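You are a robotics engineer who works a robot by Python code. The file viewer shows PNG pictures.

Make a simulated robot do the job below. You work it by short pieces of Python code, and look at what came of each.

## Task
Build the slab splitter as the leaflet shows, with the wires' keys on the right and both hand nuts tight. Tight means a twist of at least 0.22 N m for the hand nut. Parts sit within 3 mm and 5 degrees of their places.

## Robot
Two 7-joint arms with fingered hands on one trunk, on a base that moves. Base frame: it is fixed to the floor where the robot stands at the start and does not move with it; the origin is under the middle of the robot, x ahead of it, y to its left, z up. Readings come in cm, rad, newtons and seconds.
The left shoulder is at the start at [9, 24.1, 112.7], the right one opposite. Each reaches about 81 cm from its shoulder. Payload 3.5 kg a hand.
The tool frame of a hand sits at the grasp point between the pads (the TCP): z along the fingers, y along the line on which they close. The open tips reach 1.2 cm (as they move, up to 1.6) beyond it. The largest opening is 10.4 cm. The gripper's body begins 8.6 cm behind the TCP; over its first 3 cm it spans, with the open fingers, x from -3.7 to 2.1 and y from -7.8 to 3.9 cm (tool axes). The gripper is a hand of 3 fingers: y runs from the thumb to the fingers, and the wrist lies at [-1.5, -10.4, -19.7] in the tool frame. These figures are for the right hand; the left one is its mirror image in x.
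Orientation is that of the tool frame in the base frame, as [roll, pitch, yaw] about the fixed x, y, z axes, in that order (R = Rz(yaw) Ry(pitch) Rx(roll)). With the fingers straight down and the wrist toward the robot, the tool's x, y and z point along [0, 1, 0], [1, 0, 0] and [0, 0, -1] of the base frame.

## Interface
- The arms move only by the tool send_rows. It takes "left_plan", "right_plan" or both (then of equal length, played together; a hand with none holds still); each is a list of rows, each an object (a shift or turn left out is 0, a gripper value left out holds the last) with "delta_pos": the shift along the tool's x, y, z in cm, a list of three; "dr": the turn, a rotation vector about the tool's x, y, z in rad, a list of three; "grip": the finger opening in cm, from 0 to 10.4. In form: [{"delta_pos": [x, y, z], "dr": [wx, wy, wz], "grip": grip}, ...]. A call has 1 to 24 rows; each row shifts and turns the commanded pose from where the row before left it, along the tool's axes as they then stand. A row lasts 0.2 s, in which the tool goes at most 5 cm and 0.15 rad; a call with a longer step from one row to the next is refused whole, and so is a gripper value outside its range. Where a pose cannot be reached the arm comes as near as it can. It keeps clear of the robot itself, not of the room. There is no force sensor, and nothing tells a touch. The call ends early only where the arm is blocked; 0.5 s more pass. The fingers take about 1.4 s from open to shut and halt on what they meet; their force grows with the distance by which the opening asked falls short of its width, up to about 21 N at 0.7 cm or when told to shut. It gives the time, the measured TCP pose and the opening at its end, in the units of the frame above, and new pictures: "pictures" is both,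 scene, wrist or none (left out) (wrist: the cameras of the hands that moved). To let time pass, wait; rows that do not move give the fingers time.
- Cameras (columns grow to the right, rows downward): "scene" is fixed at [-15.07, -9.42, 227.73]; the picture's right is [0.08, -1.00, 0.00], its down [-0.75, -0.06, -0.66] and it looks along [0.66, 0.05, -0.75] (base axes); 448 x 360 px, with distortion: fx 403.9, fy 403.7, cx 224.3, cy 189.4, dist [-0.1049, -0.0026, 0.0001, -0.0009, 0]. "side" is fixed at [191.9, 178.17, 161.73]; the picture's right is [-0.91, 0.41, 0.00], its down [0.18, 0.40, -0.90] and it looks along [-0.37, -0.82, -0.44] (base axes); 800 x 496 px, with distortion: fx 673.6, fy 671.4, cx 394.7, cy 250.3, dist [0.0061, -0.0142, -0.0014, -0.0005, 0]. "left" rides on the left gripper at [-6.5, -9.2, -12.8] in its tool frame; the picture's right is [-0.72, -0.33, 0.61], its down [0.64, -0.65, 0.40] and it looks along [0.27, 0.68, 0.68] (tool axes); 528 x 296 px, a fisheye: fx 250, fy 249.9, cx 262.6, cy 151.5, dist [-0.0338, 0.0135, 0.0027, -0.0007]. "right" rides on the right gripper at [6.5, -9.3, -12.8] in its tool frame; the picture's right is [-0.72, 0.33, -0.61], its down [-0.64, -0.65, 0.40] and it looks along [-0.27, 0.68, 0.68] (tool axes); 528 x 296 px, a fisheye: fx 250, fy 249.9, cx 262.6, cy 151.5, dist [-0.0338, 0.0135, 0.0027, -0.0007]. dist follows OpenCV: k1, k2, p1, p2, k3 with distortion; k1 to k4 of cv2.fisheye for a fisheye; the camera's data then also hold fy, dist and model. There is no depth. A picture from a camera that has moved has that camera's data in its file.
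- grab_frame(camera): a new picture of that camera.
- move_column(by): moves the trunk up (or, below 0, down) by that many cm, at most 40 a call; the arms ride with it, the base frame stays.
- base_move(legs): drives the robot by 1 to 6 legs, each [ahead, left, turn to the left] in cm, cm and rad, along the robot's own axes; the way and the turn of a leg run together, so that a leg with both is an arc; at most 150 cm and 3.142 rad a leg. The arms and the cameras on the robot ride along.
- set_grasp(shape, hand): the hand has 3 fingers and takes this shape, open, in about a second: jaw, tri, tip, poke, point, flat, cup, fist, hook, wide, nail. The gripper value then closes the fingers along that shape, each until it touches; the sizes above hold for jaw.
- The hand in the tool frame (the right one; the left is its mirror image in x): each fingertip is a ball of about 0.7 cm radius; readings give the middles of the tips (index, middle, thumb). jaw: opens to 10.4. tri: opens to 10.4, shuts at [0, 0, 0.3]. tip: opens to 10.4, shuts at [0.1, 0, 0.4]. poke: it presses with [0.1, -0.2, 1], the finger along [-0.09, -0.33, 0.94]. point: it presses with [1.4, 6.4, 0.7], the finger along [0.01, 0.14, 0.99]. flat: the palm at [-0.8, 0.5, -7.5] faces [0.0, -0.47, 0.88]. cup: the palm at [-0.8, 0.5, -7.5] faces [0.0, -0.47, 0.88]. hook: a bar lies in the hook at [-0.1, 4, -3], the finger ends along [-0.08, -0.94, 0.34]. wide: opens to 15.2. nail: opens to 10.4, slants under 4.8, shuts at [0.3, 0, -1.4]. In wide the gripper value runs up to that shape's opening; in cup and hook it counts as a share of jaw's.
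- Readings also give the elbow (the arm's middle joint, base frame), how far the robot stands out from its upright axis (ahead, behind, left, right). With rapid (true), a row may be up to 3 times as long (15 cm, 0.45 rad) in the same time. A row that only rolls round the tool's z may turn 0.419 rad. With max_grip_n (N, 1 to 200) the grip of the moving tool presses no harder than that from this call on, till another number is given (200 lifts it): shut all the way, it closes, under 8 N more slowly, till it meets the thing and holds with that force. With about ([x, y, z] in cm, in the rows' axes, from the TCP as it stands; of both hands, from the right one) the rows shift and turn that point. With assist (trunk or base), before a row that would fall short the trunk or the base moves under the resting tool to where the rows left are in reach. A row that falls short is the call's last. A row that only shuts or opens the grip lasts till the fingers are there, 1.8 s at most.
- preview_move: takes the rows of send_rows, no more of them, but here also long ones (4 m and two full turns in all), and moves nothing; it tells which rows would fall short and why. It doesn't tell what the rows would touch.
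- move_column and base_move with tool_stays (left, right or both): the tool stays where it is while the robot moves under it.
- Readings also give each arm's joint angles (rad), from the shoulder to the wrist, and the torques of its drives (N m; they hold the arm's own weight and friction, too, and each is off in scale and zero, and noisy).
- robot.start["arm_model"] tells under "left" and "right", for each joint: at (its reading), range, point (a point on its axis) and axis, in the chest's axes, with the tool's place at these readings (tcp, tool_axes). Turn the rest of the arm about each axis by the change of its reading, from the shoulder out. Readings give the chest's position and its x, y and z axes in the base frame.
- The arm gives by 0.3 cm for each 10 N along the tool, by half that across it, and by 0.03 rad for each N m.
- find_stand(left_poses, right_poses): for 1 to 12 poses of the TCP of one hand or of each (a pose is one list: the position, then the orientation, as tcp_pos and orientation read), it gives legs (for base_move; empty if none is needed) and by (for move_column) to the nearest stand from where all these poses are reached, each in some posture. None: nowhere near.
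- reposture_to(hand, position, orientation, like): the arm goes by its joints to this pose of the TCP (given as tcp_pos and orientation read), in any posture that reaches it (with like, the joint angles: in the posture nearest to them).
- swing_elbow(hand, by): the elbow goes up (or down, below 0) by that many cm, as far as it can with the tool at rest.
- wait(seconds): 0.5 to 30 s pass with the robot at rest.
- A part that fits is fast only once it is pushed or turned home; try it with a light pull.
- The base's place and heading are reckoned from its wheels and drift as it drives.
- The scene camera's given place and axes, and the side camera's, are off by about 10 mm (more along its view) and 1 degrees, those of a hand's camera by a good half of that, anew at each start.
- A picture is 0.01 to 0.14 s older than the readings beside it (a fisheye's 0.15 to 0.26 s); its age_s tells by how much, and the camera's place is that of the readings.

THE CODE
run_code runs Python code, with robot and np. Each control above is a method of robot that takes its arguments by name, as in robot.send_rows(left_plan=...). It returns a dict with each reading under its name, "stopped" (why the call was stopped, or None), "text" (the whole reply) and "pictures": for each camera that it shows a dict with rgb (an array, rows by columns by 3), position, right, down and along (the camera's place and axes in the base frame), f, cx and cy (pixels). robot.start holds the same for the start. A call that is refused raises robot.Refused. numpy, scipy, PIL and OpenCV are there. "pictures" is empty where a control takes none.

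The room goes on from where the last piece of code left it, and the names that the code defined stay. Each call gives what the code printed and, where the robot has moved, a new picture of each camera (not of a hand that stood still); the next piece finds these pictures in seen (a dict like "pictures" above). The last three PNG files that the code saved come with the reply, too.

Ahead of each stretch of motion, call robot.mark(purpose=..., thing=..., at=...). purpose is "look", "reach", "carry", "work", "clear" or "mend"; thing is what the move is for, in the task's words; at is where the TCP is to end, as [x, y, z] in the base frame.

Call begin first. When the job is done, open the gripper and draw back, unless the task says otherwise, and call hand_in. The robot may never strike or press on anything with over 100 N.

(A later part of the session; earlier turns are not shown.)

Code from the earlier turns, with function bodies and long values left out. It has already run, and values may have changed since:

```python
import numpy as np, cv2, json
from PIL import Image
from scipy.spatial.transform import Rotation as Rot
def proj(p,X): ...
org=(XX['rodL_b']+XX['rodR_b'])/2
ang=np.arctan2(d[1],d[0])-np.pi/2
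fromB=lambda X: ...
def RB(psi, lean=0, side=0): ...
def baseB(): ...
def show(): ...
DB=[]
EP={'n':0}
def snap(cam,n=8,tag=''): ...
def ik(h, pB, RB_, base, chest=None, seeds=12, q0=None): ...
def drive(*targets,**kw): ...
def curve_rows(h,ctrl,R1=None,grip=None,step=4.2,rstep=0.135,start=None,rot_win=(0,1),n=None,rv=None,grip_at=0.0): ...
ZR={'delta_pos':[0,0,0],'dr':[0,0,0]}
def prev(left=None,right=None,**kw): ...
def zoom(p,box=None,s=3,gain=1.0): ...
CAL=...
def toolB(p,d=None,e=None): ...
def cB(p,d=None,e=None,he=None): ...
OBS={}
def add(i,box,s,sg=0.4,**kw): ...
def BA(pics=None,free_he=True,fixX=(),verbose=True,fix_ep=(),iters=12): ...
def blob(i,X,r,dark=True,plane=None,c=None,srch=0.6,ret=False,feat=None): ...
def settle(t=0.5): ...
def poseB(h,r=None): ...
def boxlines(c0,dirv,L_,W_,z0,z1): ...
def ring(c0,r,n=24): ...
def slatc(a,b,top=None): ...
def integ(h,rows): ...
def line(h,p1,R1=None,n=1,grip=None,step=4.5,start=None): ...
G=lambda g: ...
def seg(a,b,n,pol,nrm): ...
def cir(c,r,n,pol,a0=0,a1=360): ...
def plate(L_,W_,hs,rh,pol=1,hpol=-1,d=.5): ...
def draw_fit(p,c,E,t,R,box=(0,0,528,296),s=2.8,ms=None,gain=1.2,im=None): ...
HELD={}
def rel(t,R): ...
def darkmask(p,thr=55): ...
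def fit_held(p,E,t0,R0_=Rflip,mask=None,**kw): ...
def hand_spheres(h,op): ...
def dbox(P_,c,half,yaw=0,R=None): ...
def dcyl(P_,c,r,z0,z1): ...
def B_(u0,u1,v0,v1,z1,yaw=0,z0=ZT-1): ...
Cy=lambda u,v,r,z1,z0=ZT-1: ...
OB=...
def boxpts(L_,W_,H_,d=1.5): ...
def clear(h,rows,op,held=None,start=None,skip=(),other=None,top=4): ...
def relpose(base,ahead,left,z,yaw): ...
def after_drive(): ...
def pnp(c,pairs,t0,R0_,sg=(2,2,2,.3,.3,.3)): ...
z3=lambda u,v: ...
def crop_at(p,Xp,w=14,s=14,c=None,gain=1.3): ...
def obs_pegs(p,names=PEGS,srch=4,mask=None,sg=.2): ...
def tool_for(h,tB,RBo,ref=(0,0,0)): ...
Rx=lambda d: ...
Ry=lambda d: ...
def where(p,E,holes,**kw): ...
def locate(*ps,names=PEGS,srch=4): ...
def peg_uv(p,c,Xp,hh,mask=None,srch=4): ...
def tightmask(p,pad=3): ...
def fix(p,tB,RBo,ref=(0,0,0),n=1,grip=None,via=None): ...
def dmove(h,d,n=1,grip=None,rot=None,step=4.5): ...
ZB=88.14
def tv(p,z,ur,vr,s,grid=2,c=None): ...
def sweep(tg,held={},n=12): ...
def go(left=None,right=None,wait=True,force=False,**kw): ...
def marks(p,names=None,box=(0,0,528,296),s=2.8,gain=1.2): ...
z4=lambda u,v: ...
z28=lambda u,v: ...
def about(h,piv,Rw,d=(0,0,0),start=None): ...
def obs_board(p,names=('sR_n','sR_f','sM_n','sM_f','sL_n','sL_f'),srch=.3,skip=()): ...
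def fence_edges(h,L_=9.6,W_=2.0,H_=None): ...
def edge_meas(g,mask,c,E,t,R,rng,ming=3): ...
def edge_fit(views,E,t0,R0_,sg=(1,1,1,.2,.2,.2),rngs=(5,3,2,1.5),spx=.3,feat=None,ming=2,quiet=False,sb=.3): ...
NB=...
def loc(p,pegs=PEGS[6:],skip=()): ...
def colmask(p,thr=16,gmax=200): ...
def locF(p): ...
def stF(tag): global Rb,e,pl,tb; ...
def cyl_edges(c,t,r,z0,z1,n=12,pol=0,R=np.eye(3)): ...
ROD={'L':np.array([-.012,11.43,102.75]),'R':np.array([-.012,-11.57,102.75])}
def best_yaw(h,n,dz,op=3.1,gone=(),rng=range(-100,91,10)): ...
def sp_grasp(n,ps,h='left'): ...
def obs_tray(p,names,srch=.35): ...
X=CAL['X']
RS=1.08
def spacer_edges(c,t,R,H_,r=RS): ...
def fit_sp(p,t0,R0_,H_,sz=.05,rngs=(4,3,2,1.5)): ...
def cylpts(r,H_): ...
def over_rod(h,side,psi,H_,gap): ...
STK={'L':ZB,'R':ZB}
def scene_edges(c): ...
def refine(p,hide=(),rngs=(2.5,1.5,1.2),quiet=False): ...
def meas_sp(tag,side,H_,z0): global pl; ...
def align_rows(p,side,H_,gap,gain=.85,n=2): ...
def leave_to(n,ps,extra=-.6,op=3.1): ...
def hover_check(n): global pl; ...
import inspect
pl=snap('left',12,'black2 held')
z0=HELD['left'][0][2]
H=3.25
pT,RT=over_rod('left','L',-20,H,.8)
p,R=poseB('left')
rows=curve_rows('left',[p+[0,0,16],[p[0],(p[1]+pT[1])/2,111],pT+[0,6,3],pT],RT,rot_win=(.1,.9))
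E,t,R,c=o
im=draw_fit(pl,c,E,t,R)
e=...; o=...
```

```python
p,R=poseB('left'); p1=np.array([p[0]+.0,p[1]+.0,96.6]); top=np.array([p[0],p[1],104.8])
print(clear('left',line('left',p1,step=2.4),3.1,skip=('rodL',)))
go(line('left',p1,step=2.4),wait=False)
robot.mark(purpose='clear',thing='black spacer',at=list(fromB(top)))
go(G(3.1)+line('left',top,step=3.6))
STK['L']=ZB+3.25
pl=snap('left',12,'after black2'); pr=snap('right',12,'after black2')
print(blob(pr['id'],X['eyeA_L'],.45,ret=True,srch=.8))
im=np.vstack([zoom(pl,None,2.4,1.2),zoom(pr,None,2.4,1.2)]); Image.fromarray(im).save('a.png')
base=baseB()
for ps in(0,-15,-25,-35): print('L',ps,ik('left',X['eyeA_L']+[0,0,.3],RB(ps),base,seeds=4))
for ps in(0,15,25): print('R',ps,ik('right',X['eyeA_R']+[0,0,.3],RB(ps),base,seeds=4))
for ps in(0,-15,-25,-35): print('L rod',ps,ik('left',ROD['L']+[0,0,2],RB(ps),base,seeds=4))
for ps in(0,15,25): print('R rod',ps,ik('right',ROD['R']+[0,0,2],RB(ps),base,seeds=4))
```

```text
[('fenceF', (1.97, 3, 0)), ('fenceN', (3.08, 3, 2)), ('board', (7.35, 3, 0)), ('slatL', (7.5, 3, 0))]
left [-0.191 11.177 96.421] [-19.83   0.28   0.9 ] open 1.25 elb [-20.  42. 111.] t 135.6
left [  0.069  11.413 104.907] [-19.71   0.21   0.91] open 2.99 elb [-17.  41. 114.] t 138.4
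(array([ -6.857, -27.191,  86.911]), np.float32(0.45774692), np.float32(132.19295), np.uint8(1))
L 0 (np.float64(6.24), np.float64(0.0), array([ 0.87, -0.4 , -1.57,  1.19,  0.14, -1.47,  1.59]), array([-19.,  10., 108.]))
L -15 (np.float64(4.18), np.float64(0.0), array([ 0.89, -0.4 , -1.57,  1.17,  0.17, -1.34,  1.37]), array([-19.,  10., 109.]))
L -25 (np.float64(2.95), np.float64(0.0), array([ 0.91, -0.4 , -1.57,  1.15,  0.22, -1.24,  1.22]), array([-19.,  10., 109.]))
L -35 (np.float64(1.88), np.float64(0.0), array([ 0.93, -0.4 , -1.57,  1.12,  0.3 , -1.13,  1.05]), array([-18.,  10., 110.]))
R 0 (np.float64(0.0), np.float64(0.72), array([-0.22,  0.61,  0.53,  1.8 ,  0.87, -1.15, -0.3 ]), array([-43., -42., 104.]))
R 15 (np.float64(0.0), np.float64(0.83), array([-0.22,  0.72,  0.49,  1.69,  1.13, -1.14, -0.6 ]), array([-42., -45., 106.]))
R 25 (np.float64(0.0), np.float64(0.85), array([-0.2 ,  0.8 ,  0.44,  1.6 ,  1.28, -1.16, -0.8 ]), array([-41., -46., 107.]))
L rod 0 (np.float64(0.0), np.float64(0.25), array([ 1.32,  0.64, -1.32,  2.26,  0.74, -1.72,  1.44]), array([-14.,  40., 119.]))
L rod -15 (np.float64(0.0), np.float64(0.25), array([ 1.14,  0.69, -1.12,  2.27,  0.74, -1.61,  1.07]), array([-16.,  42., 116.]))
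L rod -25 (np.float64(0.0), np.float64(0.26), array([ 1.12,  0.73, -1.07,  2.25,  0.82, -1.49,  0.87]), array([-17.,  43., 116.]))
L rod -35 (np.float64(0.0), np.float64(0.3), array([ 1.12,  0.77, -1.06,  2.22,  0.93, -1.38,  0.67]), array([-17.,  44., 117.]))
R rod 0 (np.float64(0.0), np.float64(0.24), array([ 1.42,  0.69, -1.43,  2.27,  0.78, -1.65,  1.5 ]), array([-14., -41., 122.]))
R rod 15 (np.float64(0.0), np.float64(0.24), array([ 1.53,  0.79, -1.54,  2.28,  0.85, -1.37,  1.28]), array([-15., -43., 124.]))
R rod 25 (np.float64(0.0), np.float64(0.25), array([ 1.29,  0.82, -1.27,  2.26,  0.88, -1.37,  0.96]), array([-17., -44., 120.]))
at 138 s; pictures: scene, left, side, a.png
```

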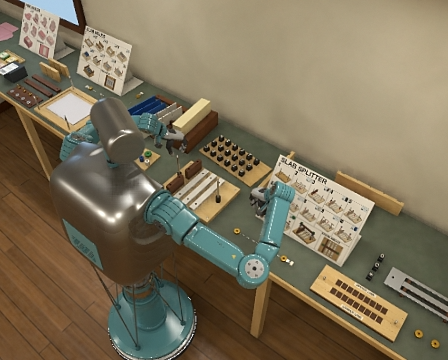

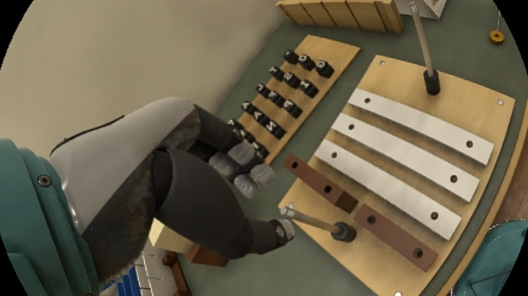

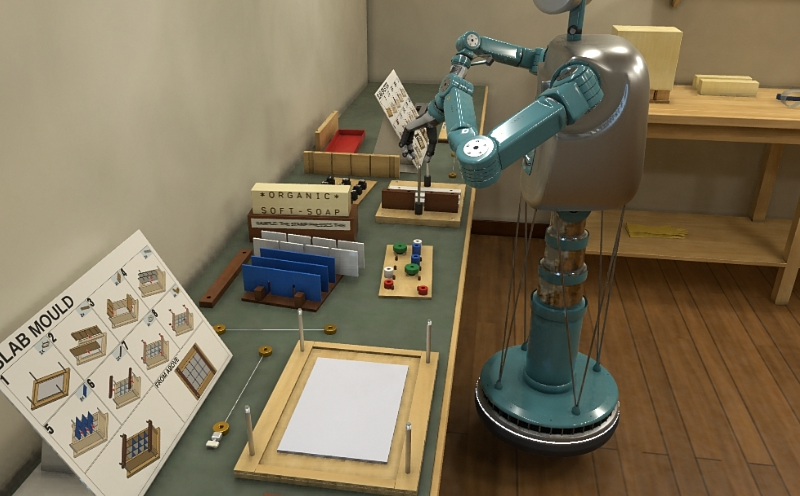

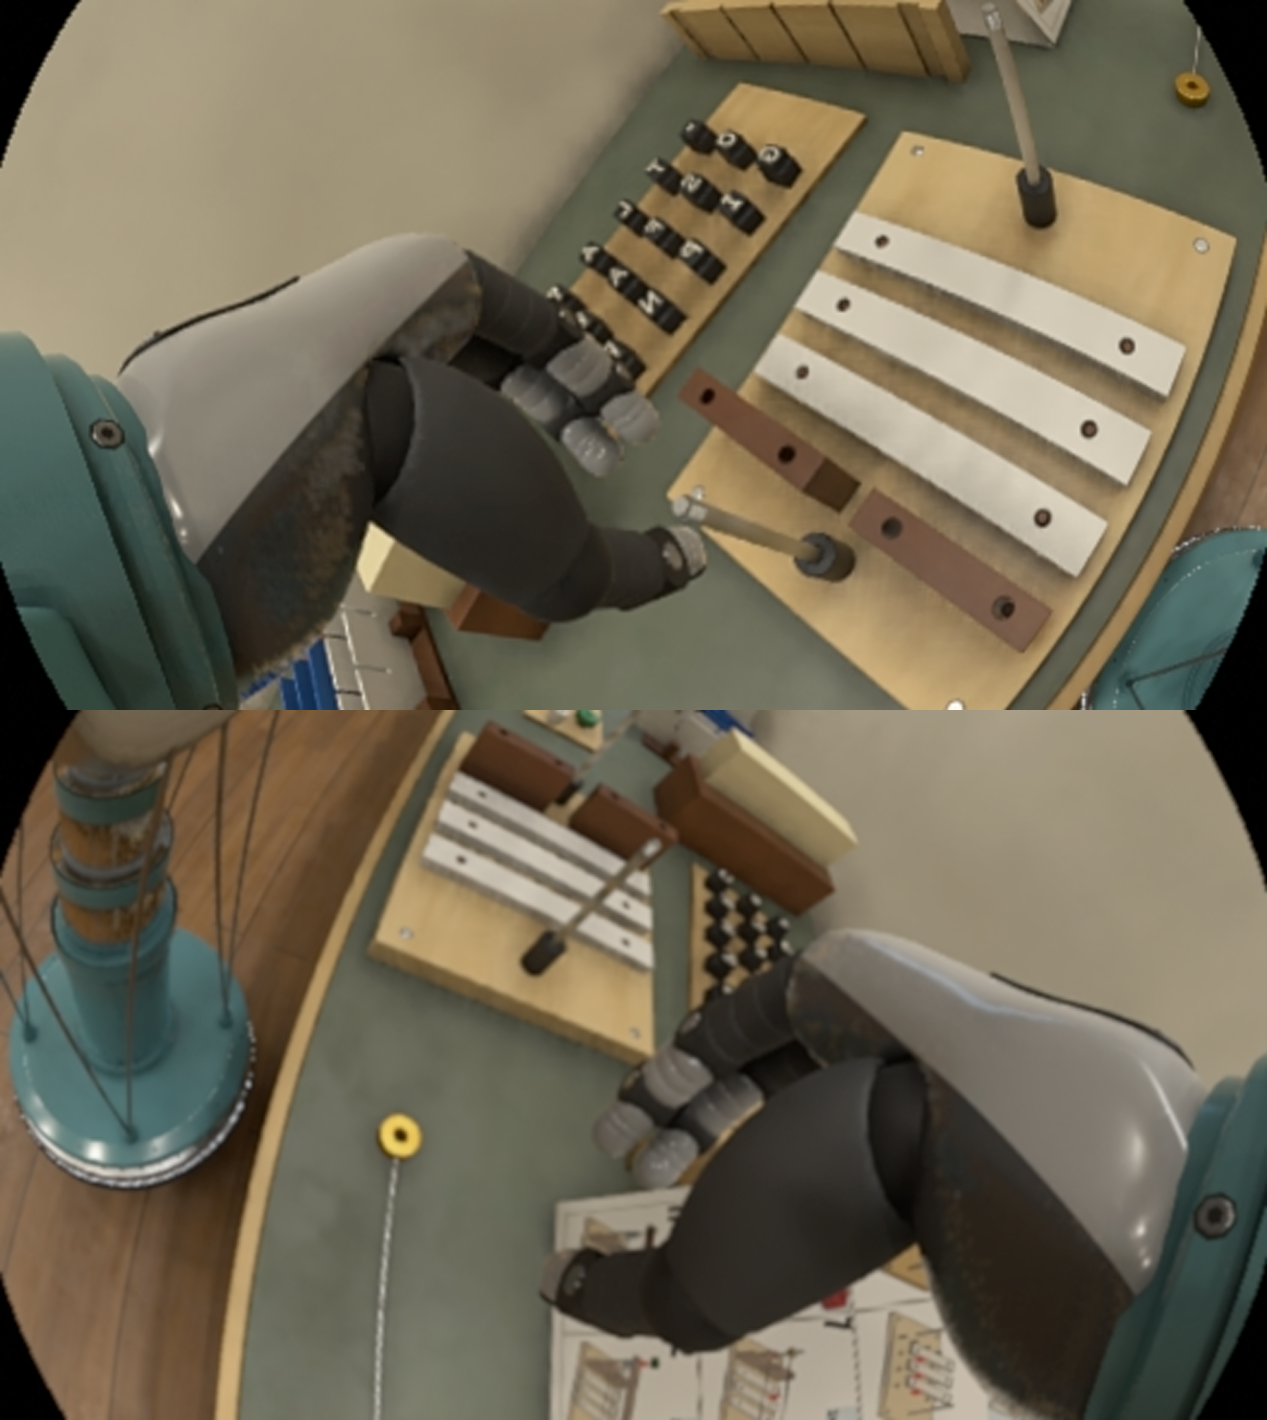

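```python
def bestviews(P,k=6,cams=('left','right')):
    out=[]
    for p in DB:
        if p['cam'] not in cams: continue
        try: c=cB(p)
        except Exception: continue
        u=proj(c,[P])[0]; d=np.array(P)-c['position']
        if d@c['along']<.3*np.linalg.norm(d): continue
        if 8<u[0]<c_w(p)-8 and 8<u[1]<p['rgb'].shape[0]-8:
            if p['cam'] in('left','right') and not tightmask(p)[int(u[1]),int(u[0])]: continue
            out.append((round(np.linalg.norm(d),1),p['id'],p['cam'],p['tag'],u.round(0)))
    return sorted(out,key=lambda a:a[0])[:k]
c_w=lambda p:p['rgb'].shape[1]
for n,P in dict(A=X['eyeA_R']+[0,-2.5,0],B=X['eyeB_far']+[2.5,0,0],C=X['eyeC_l']+[0,2.5,0]).items(): print(n,bestviews(P))
ims=[]
for d,i,cam,tag,u in bestviews(X['eyeA_R']+[0,-2.5,0],3):
    ims.append(zoom(DB[i],(int(max(u[0]-30,0)),int(max(u[1]-30,0)),int(max(u[0]-30,0))+60,int(max(u[1]-30,0))+60),8))
ps_=snap('side',12,'side'); u=proj(cB(ps_),[X['eyeC_l']+[0,2.5,0]])[0]; ims.append(zoom(ps_,(int(u[0]-30),int(u[1]-30),int(u[0]+30),int(u[1]+30)),8))
ims=[cv2.copyMakeBorder(a,0,480-a.shape[0],0,480-a.shape[1],cv2.BORDER_CONSTANT) for a in ims]
Image.fromarray(np.hstack(ims)).save('a.png')
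```

```text
A [(np.float64(21.5), 44, 'right', 'fA grip', array([244., 149.])), (np.float64(21.7), 43, 'right', 'fA low', array([244., 147.])), (np.float64(26.3), 37, 'right', 'fA hover', array([207., 172.])), (np.float64(26.3), 42, 'right', 'fA hover2', array([207., 172.])), (np.float64(32.8), 6, 'left', 'leaflet', array([462., 220.])), (np.float64(32.8), 10, 'left', 'leaflet b', array([462., 221.]))]
B [(np.float64(57.2), 52, 'left', 'fB low', array([235.,   8.])), (np.float64(57.2), 53, 'left', 'fB grip', array([235.,   8.])), (np.float64(59.8), 47, 'left', 'fB hover', array([255.,  26.])), (np.float64(62.3), 60, 'left', 'black1 grip', array([165.,  74.])), (np.float64(63.3), 59, 'left', 'black1 hover', array([177.,  81.])), (np.float64(86.4), 51, 'right', 'fA home', array([375.,  89.]))]
C [(np.float64(111.5), 51, 'right', 'fA home', array([347.,  32.])), (np.float64(111.7), 50, 'right', 'fA in', array([344.,  33.])), (np.float64(112.1), 49, 'right', 'fA near', array([341.,  34.])), (np.float64(112.2), 48, 'right', 'fA over', array([348.,  42.])), (np.float64(116.5), 30, 'right', 'B in', array([370.,  47.])), (np.float64(116.7), 29, 'right', 'B near', array([368.,  49.]))]
at 138 s; pictures: a.png
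```

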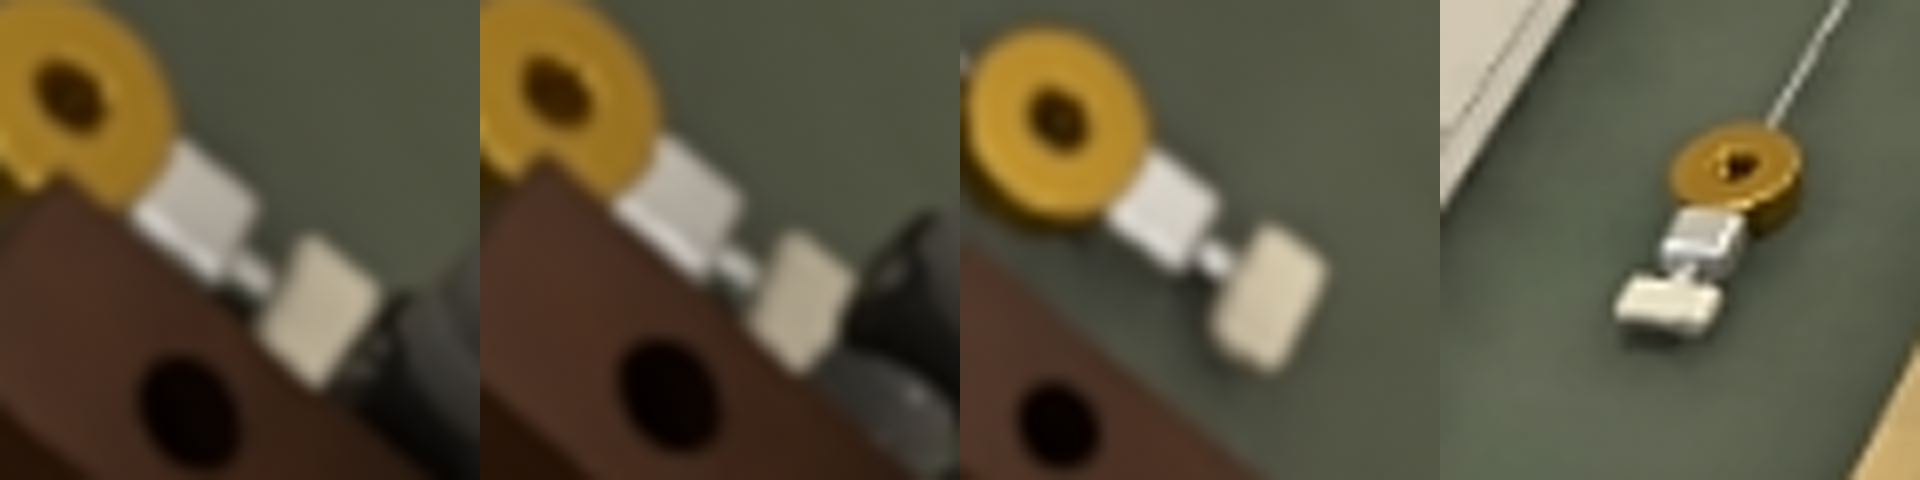

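```python
for i in (59,60,69,70,71,74,75):
    p=DB[i]; h=p['cam']; print(i,p['tag'],h,p['r'][h+'_opening'],p['r'][h+'_fingertips'])
base=baseB()
for ps in(-60,-75,-88): print('L',ps,ik('left',X['eyeA_L']+[0,0,.3],RB(ps),base,seeds=4), ik('left',ROD['L']+[0,0,2],RB(ps),base,seeds=4))
def poses(h,rows,start=None):
    p,R=start or poseB(h); out=[(p,R)]
    for w in rows:
        p=p+R@w['delta_pos']; R=R@Rot.from_rotvec(w['dr']).as_matrix(); out.append((p,R))
    return out
def between(L,R_,opl,opr):
    n=max(len(L),len(R_)); a=poses('left',(L+[ZR]*n)[:n]); b=poses('right',(R_+[ZR]*n)[:n]); Sl=hand_spheres('left',opl); Sr=hand_spheres('right',opr); out=[]
    for (p,R),(q,Q) in zip(a,b):
        d=np.linalg.norm((p+Sl[:,:3]@R.T)[:,None]-(q+Sr[:,:3]@Q.T)[None],axis=2)-Sl[:,3][:,None]-Sr[:,3][None]; out.append(round(float(d.min()),1))
    return out
def eye_grasp(h,e,ps,z=87.17):
    R=RB(ps); s=-1 if h=='right' else 1; p=np.array(e,float)-R@[.28*s,-.05,0]; p[2]=z; return p,R
dA=X['eyeA_R']-X['eyeA_L']; aA=np.degrees(np.arctan2(dA[1],dA[0])); print(aA)
gl,Rl=eye_grasp('left',X['eyeA_L'],aA); gr,Rr=eye_grasp('right',X['eyeA_R'],aA+90+8)
p,R=poseB('left'); L=curve_rows('left',[p+[-4,-8,3],[-9,-24,112],gl+[0,0,12],gl+[0,0,3.2]],Rl,grip=3.5,rot_win=(0,.85))
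p,R=poseB('right'); R_=curve_rows('right',[p+[0,-12,0],gr+[0,0,10],gr+[0,0,3.2]],Rr,grip=3.5,rot_win=(0,.85),n=len(L)-3)
print(len(L),len(R_),clear('left',L,3.5),clear('right',R_,3.5),between(L,R_,3.5,3.5))
L2=line('left',gl,start=(gl+[0,0,3.2],Rl)); R2=line('right',gr,start=(gr+[0,0,3.2],Rr))
print(prev(L+L2,R_+[ZR]*(len(L)-len(R_))+R2))
```

```text
59 black1 hover left 3.18 [[-0.48, 2.34, 0.41], [1.07, 2.32, 0.42], [-0.08, -2.36, 0.33]]
60 black1 grip left 1.43 [[-0.7, 1.19, 0.36], [1.12, 1.46, 0.38], [-0.01, -1.67, 0.29]]
69 black R done right 2.85 [[0.55, 2.29, 0.5], [-1.03, 2.32, 0.37], [-0.09, -2.31, 0.31]]
70 black2 held left 1.25 [[-0.58, 1.31, 0.36], [1.08, 1.22, 0.59], [-0.08, -1.6, 0.32]]
71 black2 over L left 1.29 [[-0.59, 1.2, 0.3], [0.98, 1.18, 0.42], [0.03, -1.63, 0.28]]
74 after black2 left 2.99 [[-0.66, 2.2, 0.42], [1.08, 2.17, 0.44], [-0.02, -2.41, 0.24]]
75 after black2 right 2.85 [[0.55, 2.29, 0.5], [-1.03, 2.32, 0.37], [-0.09, -2.31, 0.31]]
L -60 (np.float64(0.28), np.float64(0.0), array([ 1.01, -0.4 , -1.57,  1.01,  0.63, -0.89,  0.52]), array([-17.,  10., 111.])) (np.float64(0.0), np.float64(0.44), array([ 1.17,  0.82, -1.08,  2.08,  1.28, -1.19,  0.1 ]), array([-18.,  45., 118.]))
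L -75 (np.float64(0.29), np.float64(0.0), array([ 1.05, -0.4 , -1.57,  0.93,  0.93, -0.79,  0.09]), array([-16.,  10., 112.])) (np.float64(0.0), np.float64(0.55), array([ 1.24,  0.81, -1.15,  1.96,  1.51, -1.16, -0.26]), array([-17.,  44., 119.]))
L -88 (np.float64(0.91), np.float64(0.0), array([ 1.09, -0.4 , -1.57,  0.86,  1.22, -0.77, -0.32]), array([-16.,  10., 113.])) (np.float64(0.0), np.float64(0.66), array([ 1.31,  0.78, -1.22,  1.85,  1.7 , -1.18, -0.56]), array([-16.,  44., 120.]))
-87.90718766042987
12 9 [('rodL', (2.29, 0, 1)), ('wireA', (2.32, 11, 0)), ('table', (3.12, 11, 0)), ('rodR', (4.24, 5, 1))] [('wireA', (2.39, 8, 2)), ('table', (3.12, 8, 0)), ('leaffoot', (7.61, 8, 4)), ('leafsup', (12.59, 6, 6))] [38.4, 38.3, 36.7, 35.0, 33.3, 31.1, 28.4, 24.6, 20.2, 17.0, 14.7, 14.5, 14.9]
left hand would fall short: row 13 (row 13: joint 2 at its end (1 is at the shoulder); short by 2.6 cm and 0.0 rad; the last pose is in reach with the trunk moved by -5.0 cm; with assist the robot looks for a place from which the rows are in reach)
left fingertips at the last pose, as now bent (base frame): [[82.1, -7.8, 86.5], [83.5, -8.7, 86.5], [84.9, -4.1, 86.7]]
right fingertips at the last pose, as now bent (base frame): [[75.0, -26.7, 86.6], [74.3, -28.3, 86.7], [70.3, -25.6, 86.8]]
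at 138 s; pictures: scene, side
```

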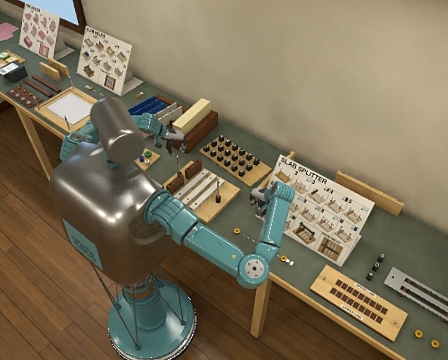

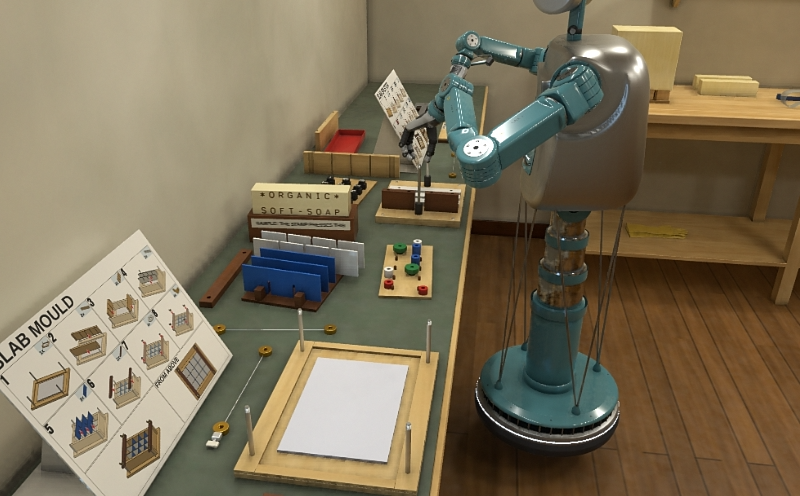

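```python
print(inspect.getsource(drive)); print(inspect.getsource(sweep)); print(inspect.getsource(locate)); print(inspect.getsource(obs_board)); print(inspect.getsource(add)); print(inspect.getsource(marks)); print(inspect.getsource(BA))
T=[('left',gl,-88),('left',ROD['L']+[0,0,2.5],-90),('right',gr,10),('right',ROD['R']+[0,0,2.5],10),('left',X['red1']+[0,0,-.3],35),('left',X['red2']+[0,0,-.3],45),('left',ROD['L']+[0,0,3],-20),('left',ROD['R']+[0,0,3],-35)]
for b in[(-43.2,-8,0),(-45,-10,0),(-46,-12,0)]:
    print(b,[tuple(float(x) for x in ik(h,p,RB(ps),b,seeds=3)[:2]) for h,p,ps in T])
```

```text
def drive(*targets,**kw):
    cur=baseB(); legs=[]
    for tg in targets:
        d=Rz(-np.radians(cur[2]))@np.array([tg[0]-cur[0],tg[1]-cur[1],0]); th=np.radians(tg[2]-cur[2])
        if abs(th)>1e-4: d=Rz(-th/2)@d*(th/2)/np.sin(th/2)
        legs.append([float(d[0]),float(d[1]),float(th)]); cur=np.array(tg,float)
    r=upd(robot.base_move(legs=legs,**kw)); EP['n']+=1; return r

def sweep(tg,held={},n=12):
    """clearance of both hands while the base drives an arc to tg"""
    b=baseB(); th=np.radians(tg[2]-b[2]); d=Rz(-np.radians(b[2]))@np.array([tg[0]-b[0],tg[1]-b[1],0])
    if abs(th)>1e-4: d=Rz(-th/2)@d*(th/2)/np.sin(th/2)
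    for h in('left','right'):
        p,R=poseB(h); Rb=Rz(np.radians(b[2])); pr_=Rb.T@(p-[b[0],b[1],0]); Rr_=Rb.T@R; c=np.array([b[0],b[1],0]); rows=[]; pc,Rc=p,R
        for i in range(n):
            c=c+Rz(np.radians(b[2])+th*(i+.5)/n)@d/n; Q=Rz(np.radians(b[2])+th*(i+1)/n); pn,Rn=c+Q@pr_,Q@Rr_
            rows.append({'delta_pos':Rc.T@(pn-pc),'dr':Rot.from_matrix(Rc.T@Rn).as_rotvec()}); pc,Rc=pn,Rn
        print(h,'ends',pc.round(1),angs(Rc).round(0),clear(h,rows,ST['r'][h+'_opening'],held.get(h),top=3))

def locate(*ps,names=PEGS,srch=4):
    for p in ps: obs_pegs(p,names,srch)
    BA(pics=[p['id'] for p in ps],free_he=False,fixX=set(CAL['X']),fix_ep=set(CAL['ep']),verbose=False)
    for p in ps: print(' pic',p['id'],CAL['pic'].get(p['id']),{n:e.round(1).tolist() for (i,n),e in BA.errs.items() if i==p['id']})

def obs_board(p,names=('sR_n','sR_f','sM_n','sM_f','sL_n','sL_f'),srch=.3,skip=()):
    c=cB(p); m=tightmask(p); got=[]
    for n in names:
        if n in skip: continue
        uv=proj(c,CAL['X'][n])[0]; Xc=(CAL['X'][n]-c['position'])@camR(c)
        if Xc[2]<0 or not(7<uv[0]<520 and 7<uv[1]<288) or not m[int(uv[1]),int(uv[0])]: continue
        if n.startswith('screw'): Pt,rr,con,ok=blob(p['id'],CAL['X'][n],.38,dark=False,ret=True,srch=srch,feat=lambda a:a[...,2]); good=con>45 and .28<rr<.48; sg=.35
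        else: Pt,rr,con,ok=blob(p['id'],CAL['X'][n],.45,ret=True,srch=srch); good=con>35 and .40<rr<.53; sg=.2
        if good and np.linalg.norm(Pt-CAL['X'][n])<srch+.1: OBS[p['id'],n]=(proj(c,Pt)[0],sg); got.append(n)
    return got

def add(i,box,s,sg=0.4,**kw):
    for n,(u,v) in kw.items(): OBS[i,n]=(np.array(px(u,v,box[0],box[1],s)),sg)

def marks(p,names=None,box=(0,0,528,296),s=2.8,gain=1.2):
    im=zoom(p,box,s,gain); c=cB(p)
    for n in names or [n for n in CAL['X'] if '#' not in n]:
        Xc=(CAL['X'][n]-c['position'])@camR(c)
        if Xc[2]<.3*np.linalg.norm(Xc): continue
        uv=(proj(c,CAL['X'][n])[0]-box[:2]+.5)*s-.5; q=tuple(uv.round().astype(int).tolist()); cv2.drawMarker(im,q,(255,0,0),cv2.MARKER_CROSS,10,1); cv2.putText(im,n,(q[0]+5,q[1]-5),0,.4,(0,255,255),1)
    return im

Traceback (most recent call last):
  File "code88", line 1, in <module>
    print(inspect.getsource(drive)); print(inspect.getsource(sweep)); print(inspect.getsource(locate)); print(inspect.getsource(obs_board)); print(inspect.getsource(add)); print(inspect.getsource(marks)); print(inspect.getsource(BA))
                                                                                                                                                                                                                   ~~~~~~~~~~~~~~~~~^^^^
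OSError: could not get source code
at 138 s; pictures: none, as the robot has not moved
```

```python
T=[('left',gl,-88),('left',ROD['L']+[0,0,2.5],-90),('right',gr,10),('right',ROD['R']+[0,0,2.5],10),('left',X['red1']+[0,0,-.3],35),('left',X['red2']+[0,0,-.3],45),('left',ROD['L']+[0,0,3],-20),('left',ROD['R']+[0,0,3],-35)]
for b in[(-43.2,-8,0),(-45,-10,0),(-46,-12,0)]:
    print(b,[tuple(float(x) for x in ik(h,p,RB(ps),b,seeds=3)[:2]) for h,p,ps in T])
sweep((-45,-10,0)); print(NB); print(CAL.keys(), CAL['ep'], EP)
```

```text
(pics=None, free_he=True, fixX=(), verbose=True, fix_ep=(), iters=12)
(-43.2, -8, 0) [(0.0, 0.29), (0.0, 0.69), (0.0, 0.53), (0.0, 0.37), (0.0, 1.14), (0.0, 0.91), (0.0, 0.2), (0.0, 0.53)]
(-45, -10, 0) [(0.0, 0.34), (0.0, 0.79), (0.0, 0.53), (0.0, 0.48), (0.0, 1.17), (0.0, 1.04), (0.0, 0.28), (0.0, 0.55)]
(-46, -12, 0) [(0.0, 0.4), (0.0, 0.76), (0.0, 0.52), (0.0, 0.51), (0.0, 1.02), (0.0, 1.13), (0.0, 0.33), (0.0, 0.55)]
left ends [ -1.7   1.  104.9] [-20.   0.   1.] [('rodL', (1.71, 0, 2)), ('rodR', (10.2, 11, 3)), ('fenceF', (10.2, 3, 0))]
right ends [ -7.7 -46.3 107. ] [65.  0. -0.] [('leaflet', (13.61, 0, 6)), ('leafsup', (16.93, 0, 1)), ('wireA', (19.0, 11, 0))]
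['sR_n', 'sR_f', 'sM_n', 'sM_f', 'sL_n', 'sL_f', 'q0', 'q1', 'q2', 'q3', 'screwFL', 'screwFR', 'screwBR', 'brd_FL', 'brd_FR', 'brd_BL', 'brd_BR', 'rodL_t', 'rodR_t', 'eyeA_L', 'eyeA_R', 'green1', 'green2', 'tray_a', 'tray_b', 'tray_c', 'fenceB_h1', 'fenceB_h2']
dict_keys(['he', 'ep', 'pic', 'X']) {0: array([104.713,  11.552,  -0.587]), 1: array([104.485,  12.161,  -0.582]), 2: array([104.41 ,  12.849,  -0.56 ]), 3: array([104.566,  13.693,  -0.539]), 4: array([104.198,  13.056,  -0.554])} {'n': 4}
at 138 s; pictures: none, as the robot has not moved
```

```python
robot.mark(purpose='reach',thing='wire',at=list(fromB(gl)))
r=drive((-45,-10,0)); print(r.get('stopped')); settle()
pl=snap('left',12,'ep5'); pr=snap('right',12,'ep5')
nm=[n for n in NB if not n.startswith('fence') and not n.startswith('q')]
Image.fromarray(marks(pl,nm)).save('a.png'); Image.fromarray(marks(pr,nm)).save('b.png')
show()
```

```text
None
t 140.7 base [-44.987 -10.337  -0.061] chest [62.76, 26.45, 127.35] pitch 4.6
left [ -1.708   0.875 104.897] [-19.793   0.221   1.195] open 2.99 jaw elbow [-18.334  30.653 113.93 ] q [1.049, 0.672, -0.997, 2.255, 0.737, -1.623, 0.908]
right [ -7.762 -46.36  107.025] [64.842 -0.131 -0.291] open 2.85 jaw elbow [-36.985 -63.556 119.95 ] q [0.147, 1.306, 0.117, 1.977, 1.827, -1.361, -0.747]
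at 141 s; pictures: scene, right, left, side, a.png, b.png
```

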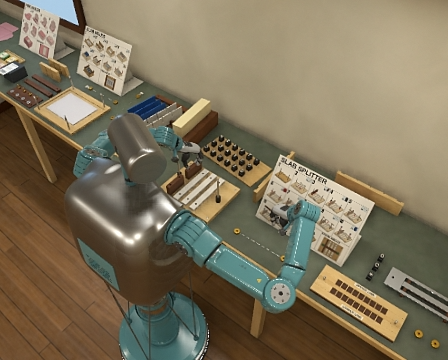

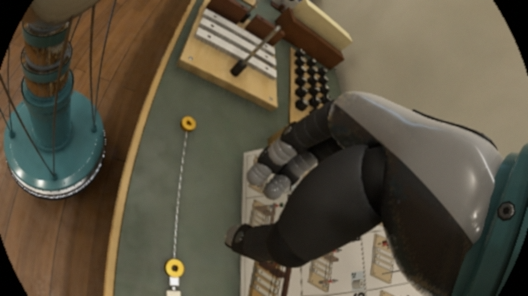

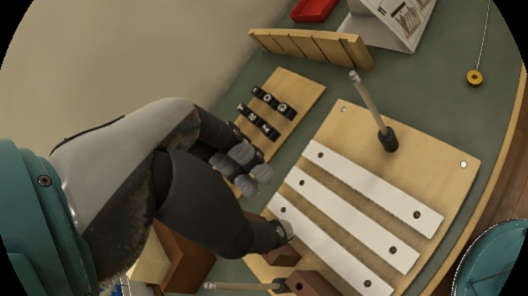

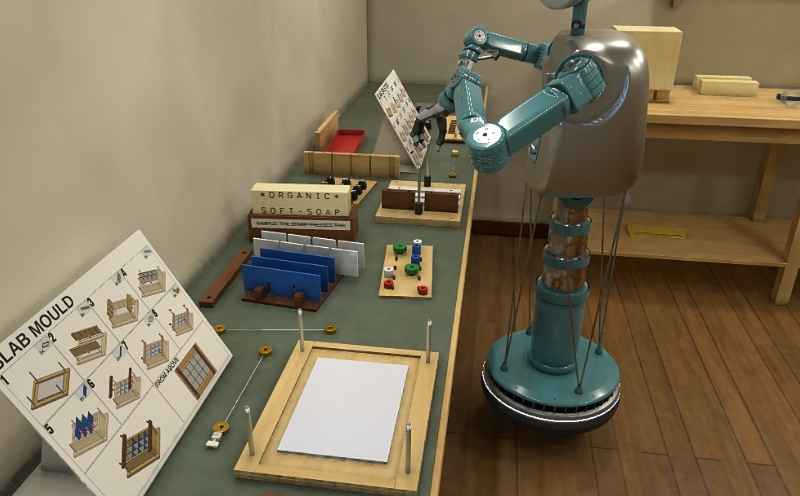

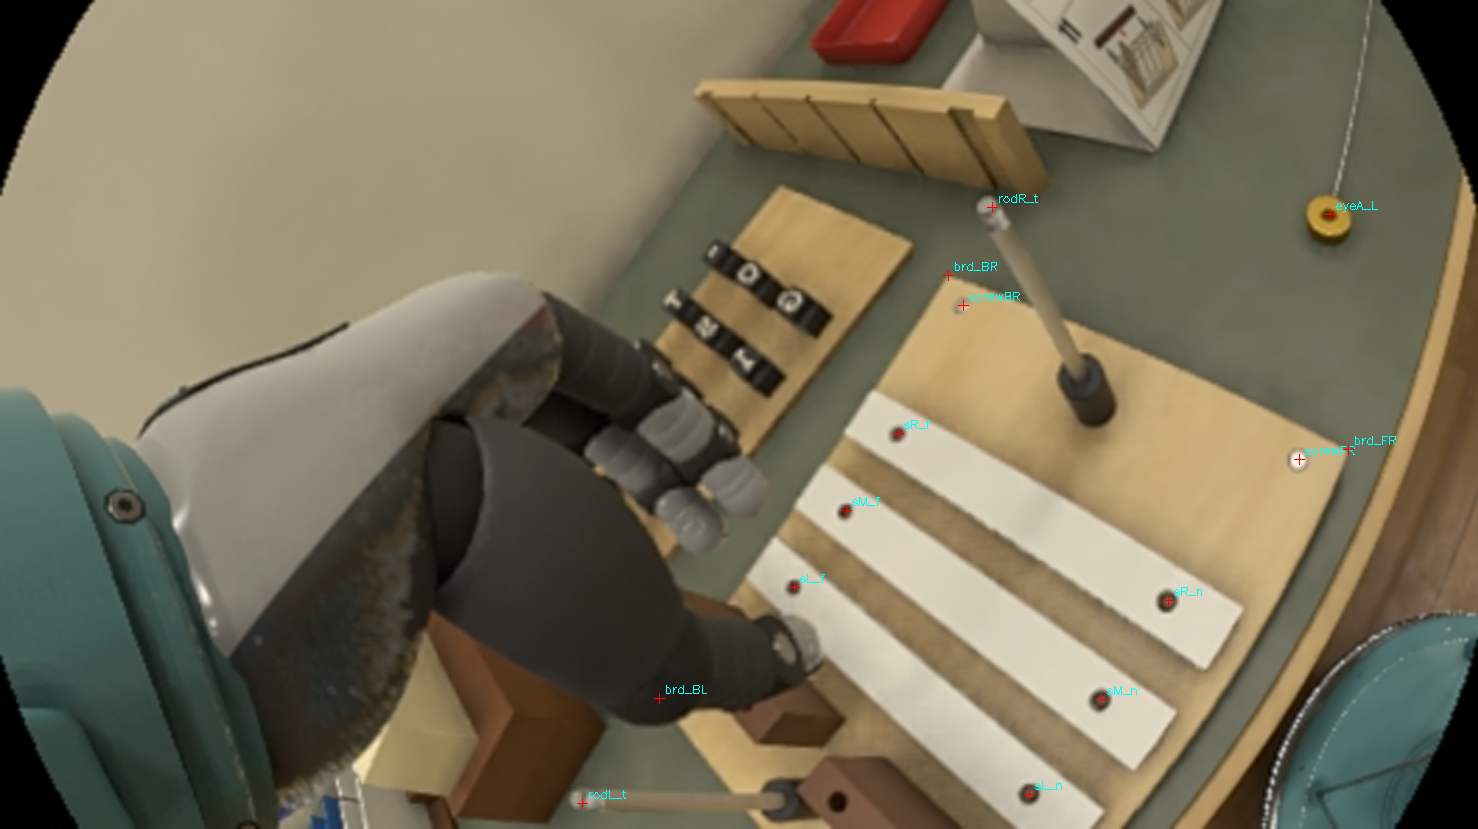

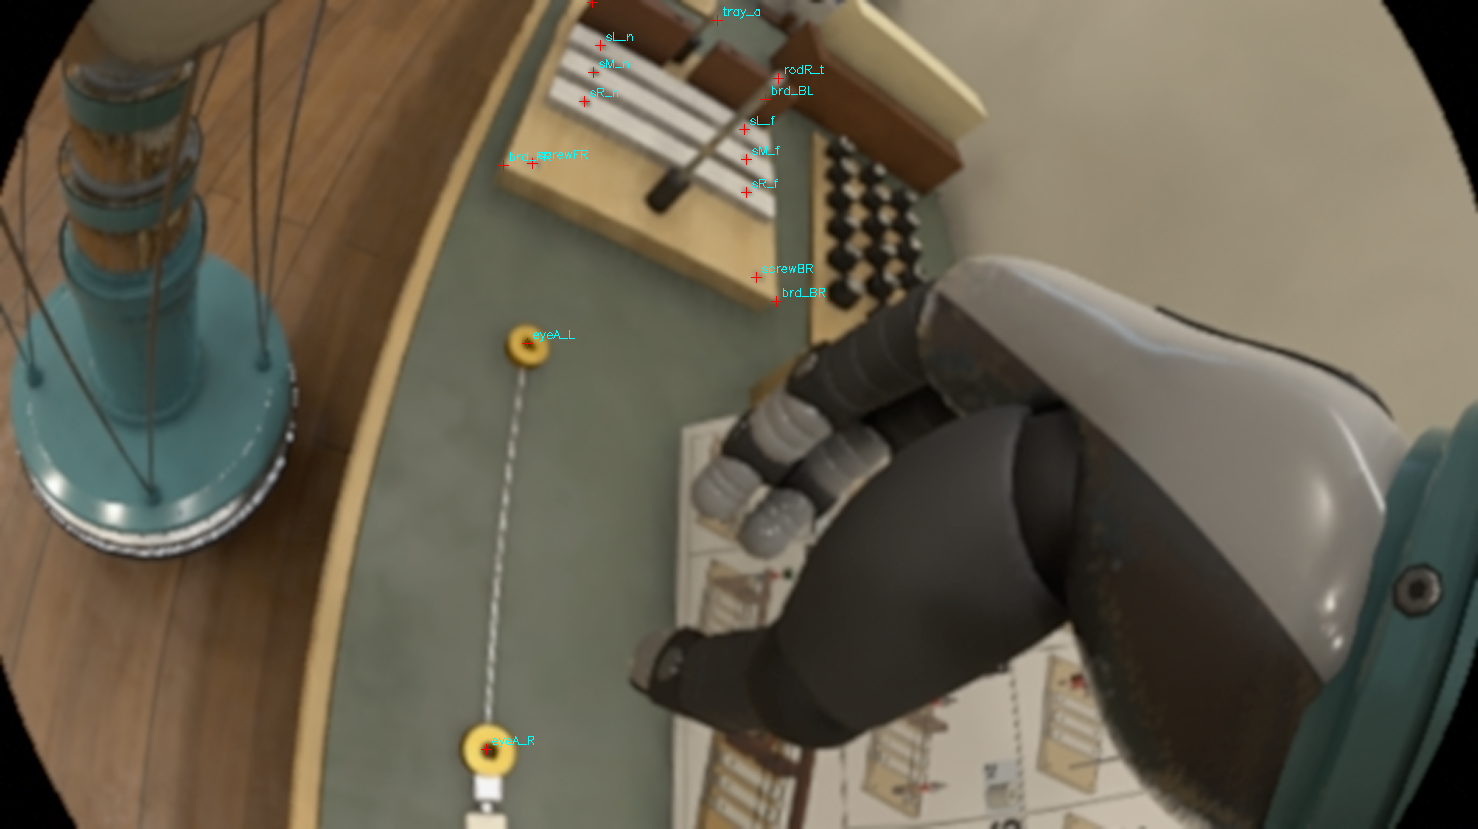

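```python
def reloc(ps,extra=(),srch=.4):
    for p in ps:
        print(p['id'],obs_board(p,('sR_n','sR_f','sM_n','sM_f','sL_n','sL_f','screwFR','screwFL'),srch))
        for n in extra:
            uv=proj(cB(p),CAL['X'][n])[0]
            if 7<uv[0]<520 and 7<uv[1]<288 and tightmask(p)[int(uv[1]),int(uv[0])]:
                Pt,rr,con,ok=blob(p['id'],CAL['X'][n],.45,ret=True,srch=.6); print(' ',n,Pt-CAL['X'][n],rr,con)
                if con>35 and .36<rr<.56: OBS[p['id'],n]=(proj(cB(p),Pt)[0],.3)
    BA(pics=[p['id'] for p in ps],free_he=False,fixX=set(CAL['X']),fix_ep=set(CAL['ep'])-{EP['n']},verbose=2)
reloc([pl,pr],('eyeA_L','eyeA_R')); X=CAL['X']; print(CAL['ep'][5],org,ang); show()
for n in('eyeA_L','eyeA_R'): print(n,blob(pr['id'],X[n],.45,ret=True)[0]-X[n])
print(blob(pl['id'],X['eyeA_L'],.45,ret=True)[0]-X['eyeA_L'])
```

```text
77 ['sR_n', 'sR_f', 'sM_n', 'sM_f', 'sL_n', 'sL_f', 'screwFR']
  eyeA_L [0.058 0.057 0.   ] 0.45421225 81.63982
78 ['sR_n', 'sR_f', 'sM_n']
  eyeA_L [ 0.146 -0.016  0.   ] 0.46605942 78.38203
  eyeA_R [ 0.175 -0.037  0.   ] 0.46304092 127.64554
('ep', 5) [104.2575, 13.0583, -0.5521] sd [0.0352, 0.0342, 0.001]
pic 77 left ep5 8 med 0.17 [ 0.017 -0.02   0.005 -0.     0.     0.001] []
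pic 78 right ep5 5 med 0.19 [-0.017  0.02  -0.013 -0.     0.     0.   ] []
[104.257  13.058  -0.552] [104.257  13.058   0.   ] -0.5520934348381775
t 140.7 base [-45.056 -10.287  -0.167] chest [62.76, 26.45, 127.35] pitch 4.6
left [ -1.756   0.845 104.897] [-19.898   0.221   1.195] open 2.99 jaw elbow [-18.327  30.654 113.93 ] q [1.049, 0.672, -0.997, 2.255, 0.737, -1.623, 0.908]
right [ -7.897 -46.378 107.025] [64.737 -0.131 -0.291] open 2.85 jaw elbow [-37.152 -63.521 119.95 ] q [0.147, 1.306, 0.117, 1.977, 1.827, -1.361, -0.747]
eyeA_L [ 0.008 -0.036  0.   ]
eyeA_R [ 0.004 -0.045  0.   ]
[-0.002 -0.007  0.   ]
at 141 s; pictures: none, as the robot has not moved
```

```python
gl,Rl=eye_grasp('left',X['eyeA_L'],aA); gr,Rr=eye_grasp('right',X['eyeA_R'],aA+90+8)
p,R=poseB('left'); L=curve_rows('left',[p+[-5,-6,2],[-9,-24,109],gl+[0,0,12],gl+[0,0,2.6]],Rl,grip=3.5,rot_win=(0,.85))
p,R=poseB('right'); R_=curve_rows('right',[p+[1,-4,-2],gr+[0,0,10],gr+[0,0,2.6]],Rr,grip=3.5,rot_win=(0,.85),n=len(L)-1)
print(len(L),len(R_),clear('left',L,3.5),clear('right',R_,3.5),between(L,R_,3.5,3.5))
L2=line('left',gl,start=(gl+[0,0,2.6],Rl)); R2=line('right',gr,start=(gr+[0,0,2.6],Rr))
t=prev(L+L2,R_+[ZR]*(len(L)-len(R_))+R2); print(t[:120])
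assert 'every row' in t and min(between(L,R_,3.5,3.5))>5 and clear('left',L,3.5)[0][1][0]>1.3
go(L,R_)
pl=snap('left',12,'A hover'); pr=snap('right',12,'A hover')
for p,n in((pl,'eyeA_L'),(pr,'eyeA_R')):
    o=blob(p['id'],X[n],.45,ret=True); print(n,o[0]-X[n],o[1:]); P_,R_=toolB(p); print(' in tool',R_.T@(o[0]-P_),p['r'][p['cam']+'_fingertips'])
Image.fromarray(np.vstack([zoom(pl,None,2.4,1.2),zoom(pr,None,2.4,1.2)])).save('a.png')
```

```text
11 10 [('wireA', (1.72, 10, 0)), ('table', (2.52, 10, 0)), ('rodR', (3.66, 3, 1)), ('board', (8.68, 10, 11))] [('wireA', (1.79, 9, 2)), ('table', (2.52, 9, 0)), ('leaffoot', (7.28, 9, 4)), ('leafsup', (12.65, 9, 6))] [38.2, 37.4, 34.6, 31.6, 28.7, 25.5, 22.4, 19.6, 16.7, 14.8, 14.5, 14.9]
every row is in reach
left fingertips at the last pose, as now bent (base frame): [[82.3, -7.9, 86.8], [83.7, -8.8, 86.8
left [ -7.317 -27.051  89.497] [-87.68  -0.03   0.17] open 3.46 elb [-15.  10. 110.] t 143.9
right [ -6.248 -50.015  89.763] [ 9.9  -0.35  0.22] open 3.13 elb [-44. -58. 109.] t 143.9
eyeA_L [-0.005 -0.048  0.   ] (np.float32(0.43553942), np.float32(30.537544), np.uint8(1))
 in tool [0.265 0.2   2.676] [[-0.67, 2.43, 0.38], [1.18, 2.49, 0.46], [-0.07, -2.54, 0.31]]
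eyeA_R [-0.022 -0.054  0.   ] (np.float32(0.4557114), np.float32(60.052887), np.uint8(1))
 in tool [-0.258  0.029  2.818] [[0.62, 2.36, 0.59], [-1.16, 2.6, 0.41], [-0.11, -2.5, 0.25]]
at 144 s; pictures: scene, right, left, side, a.png
```

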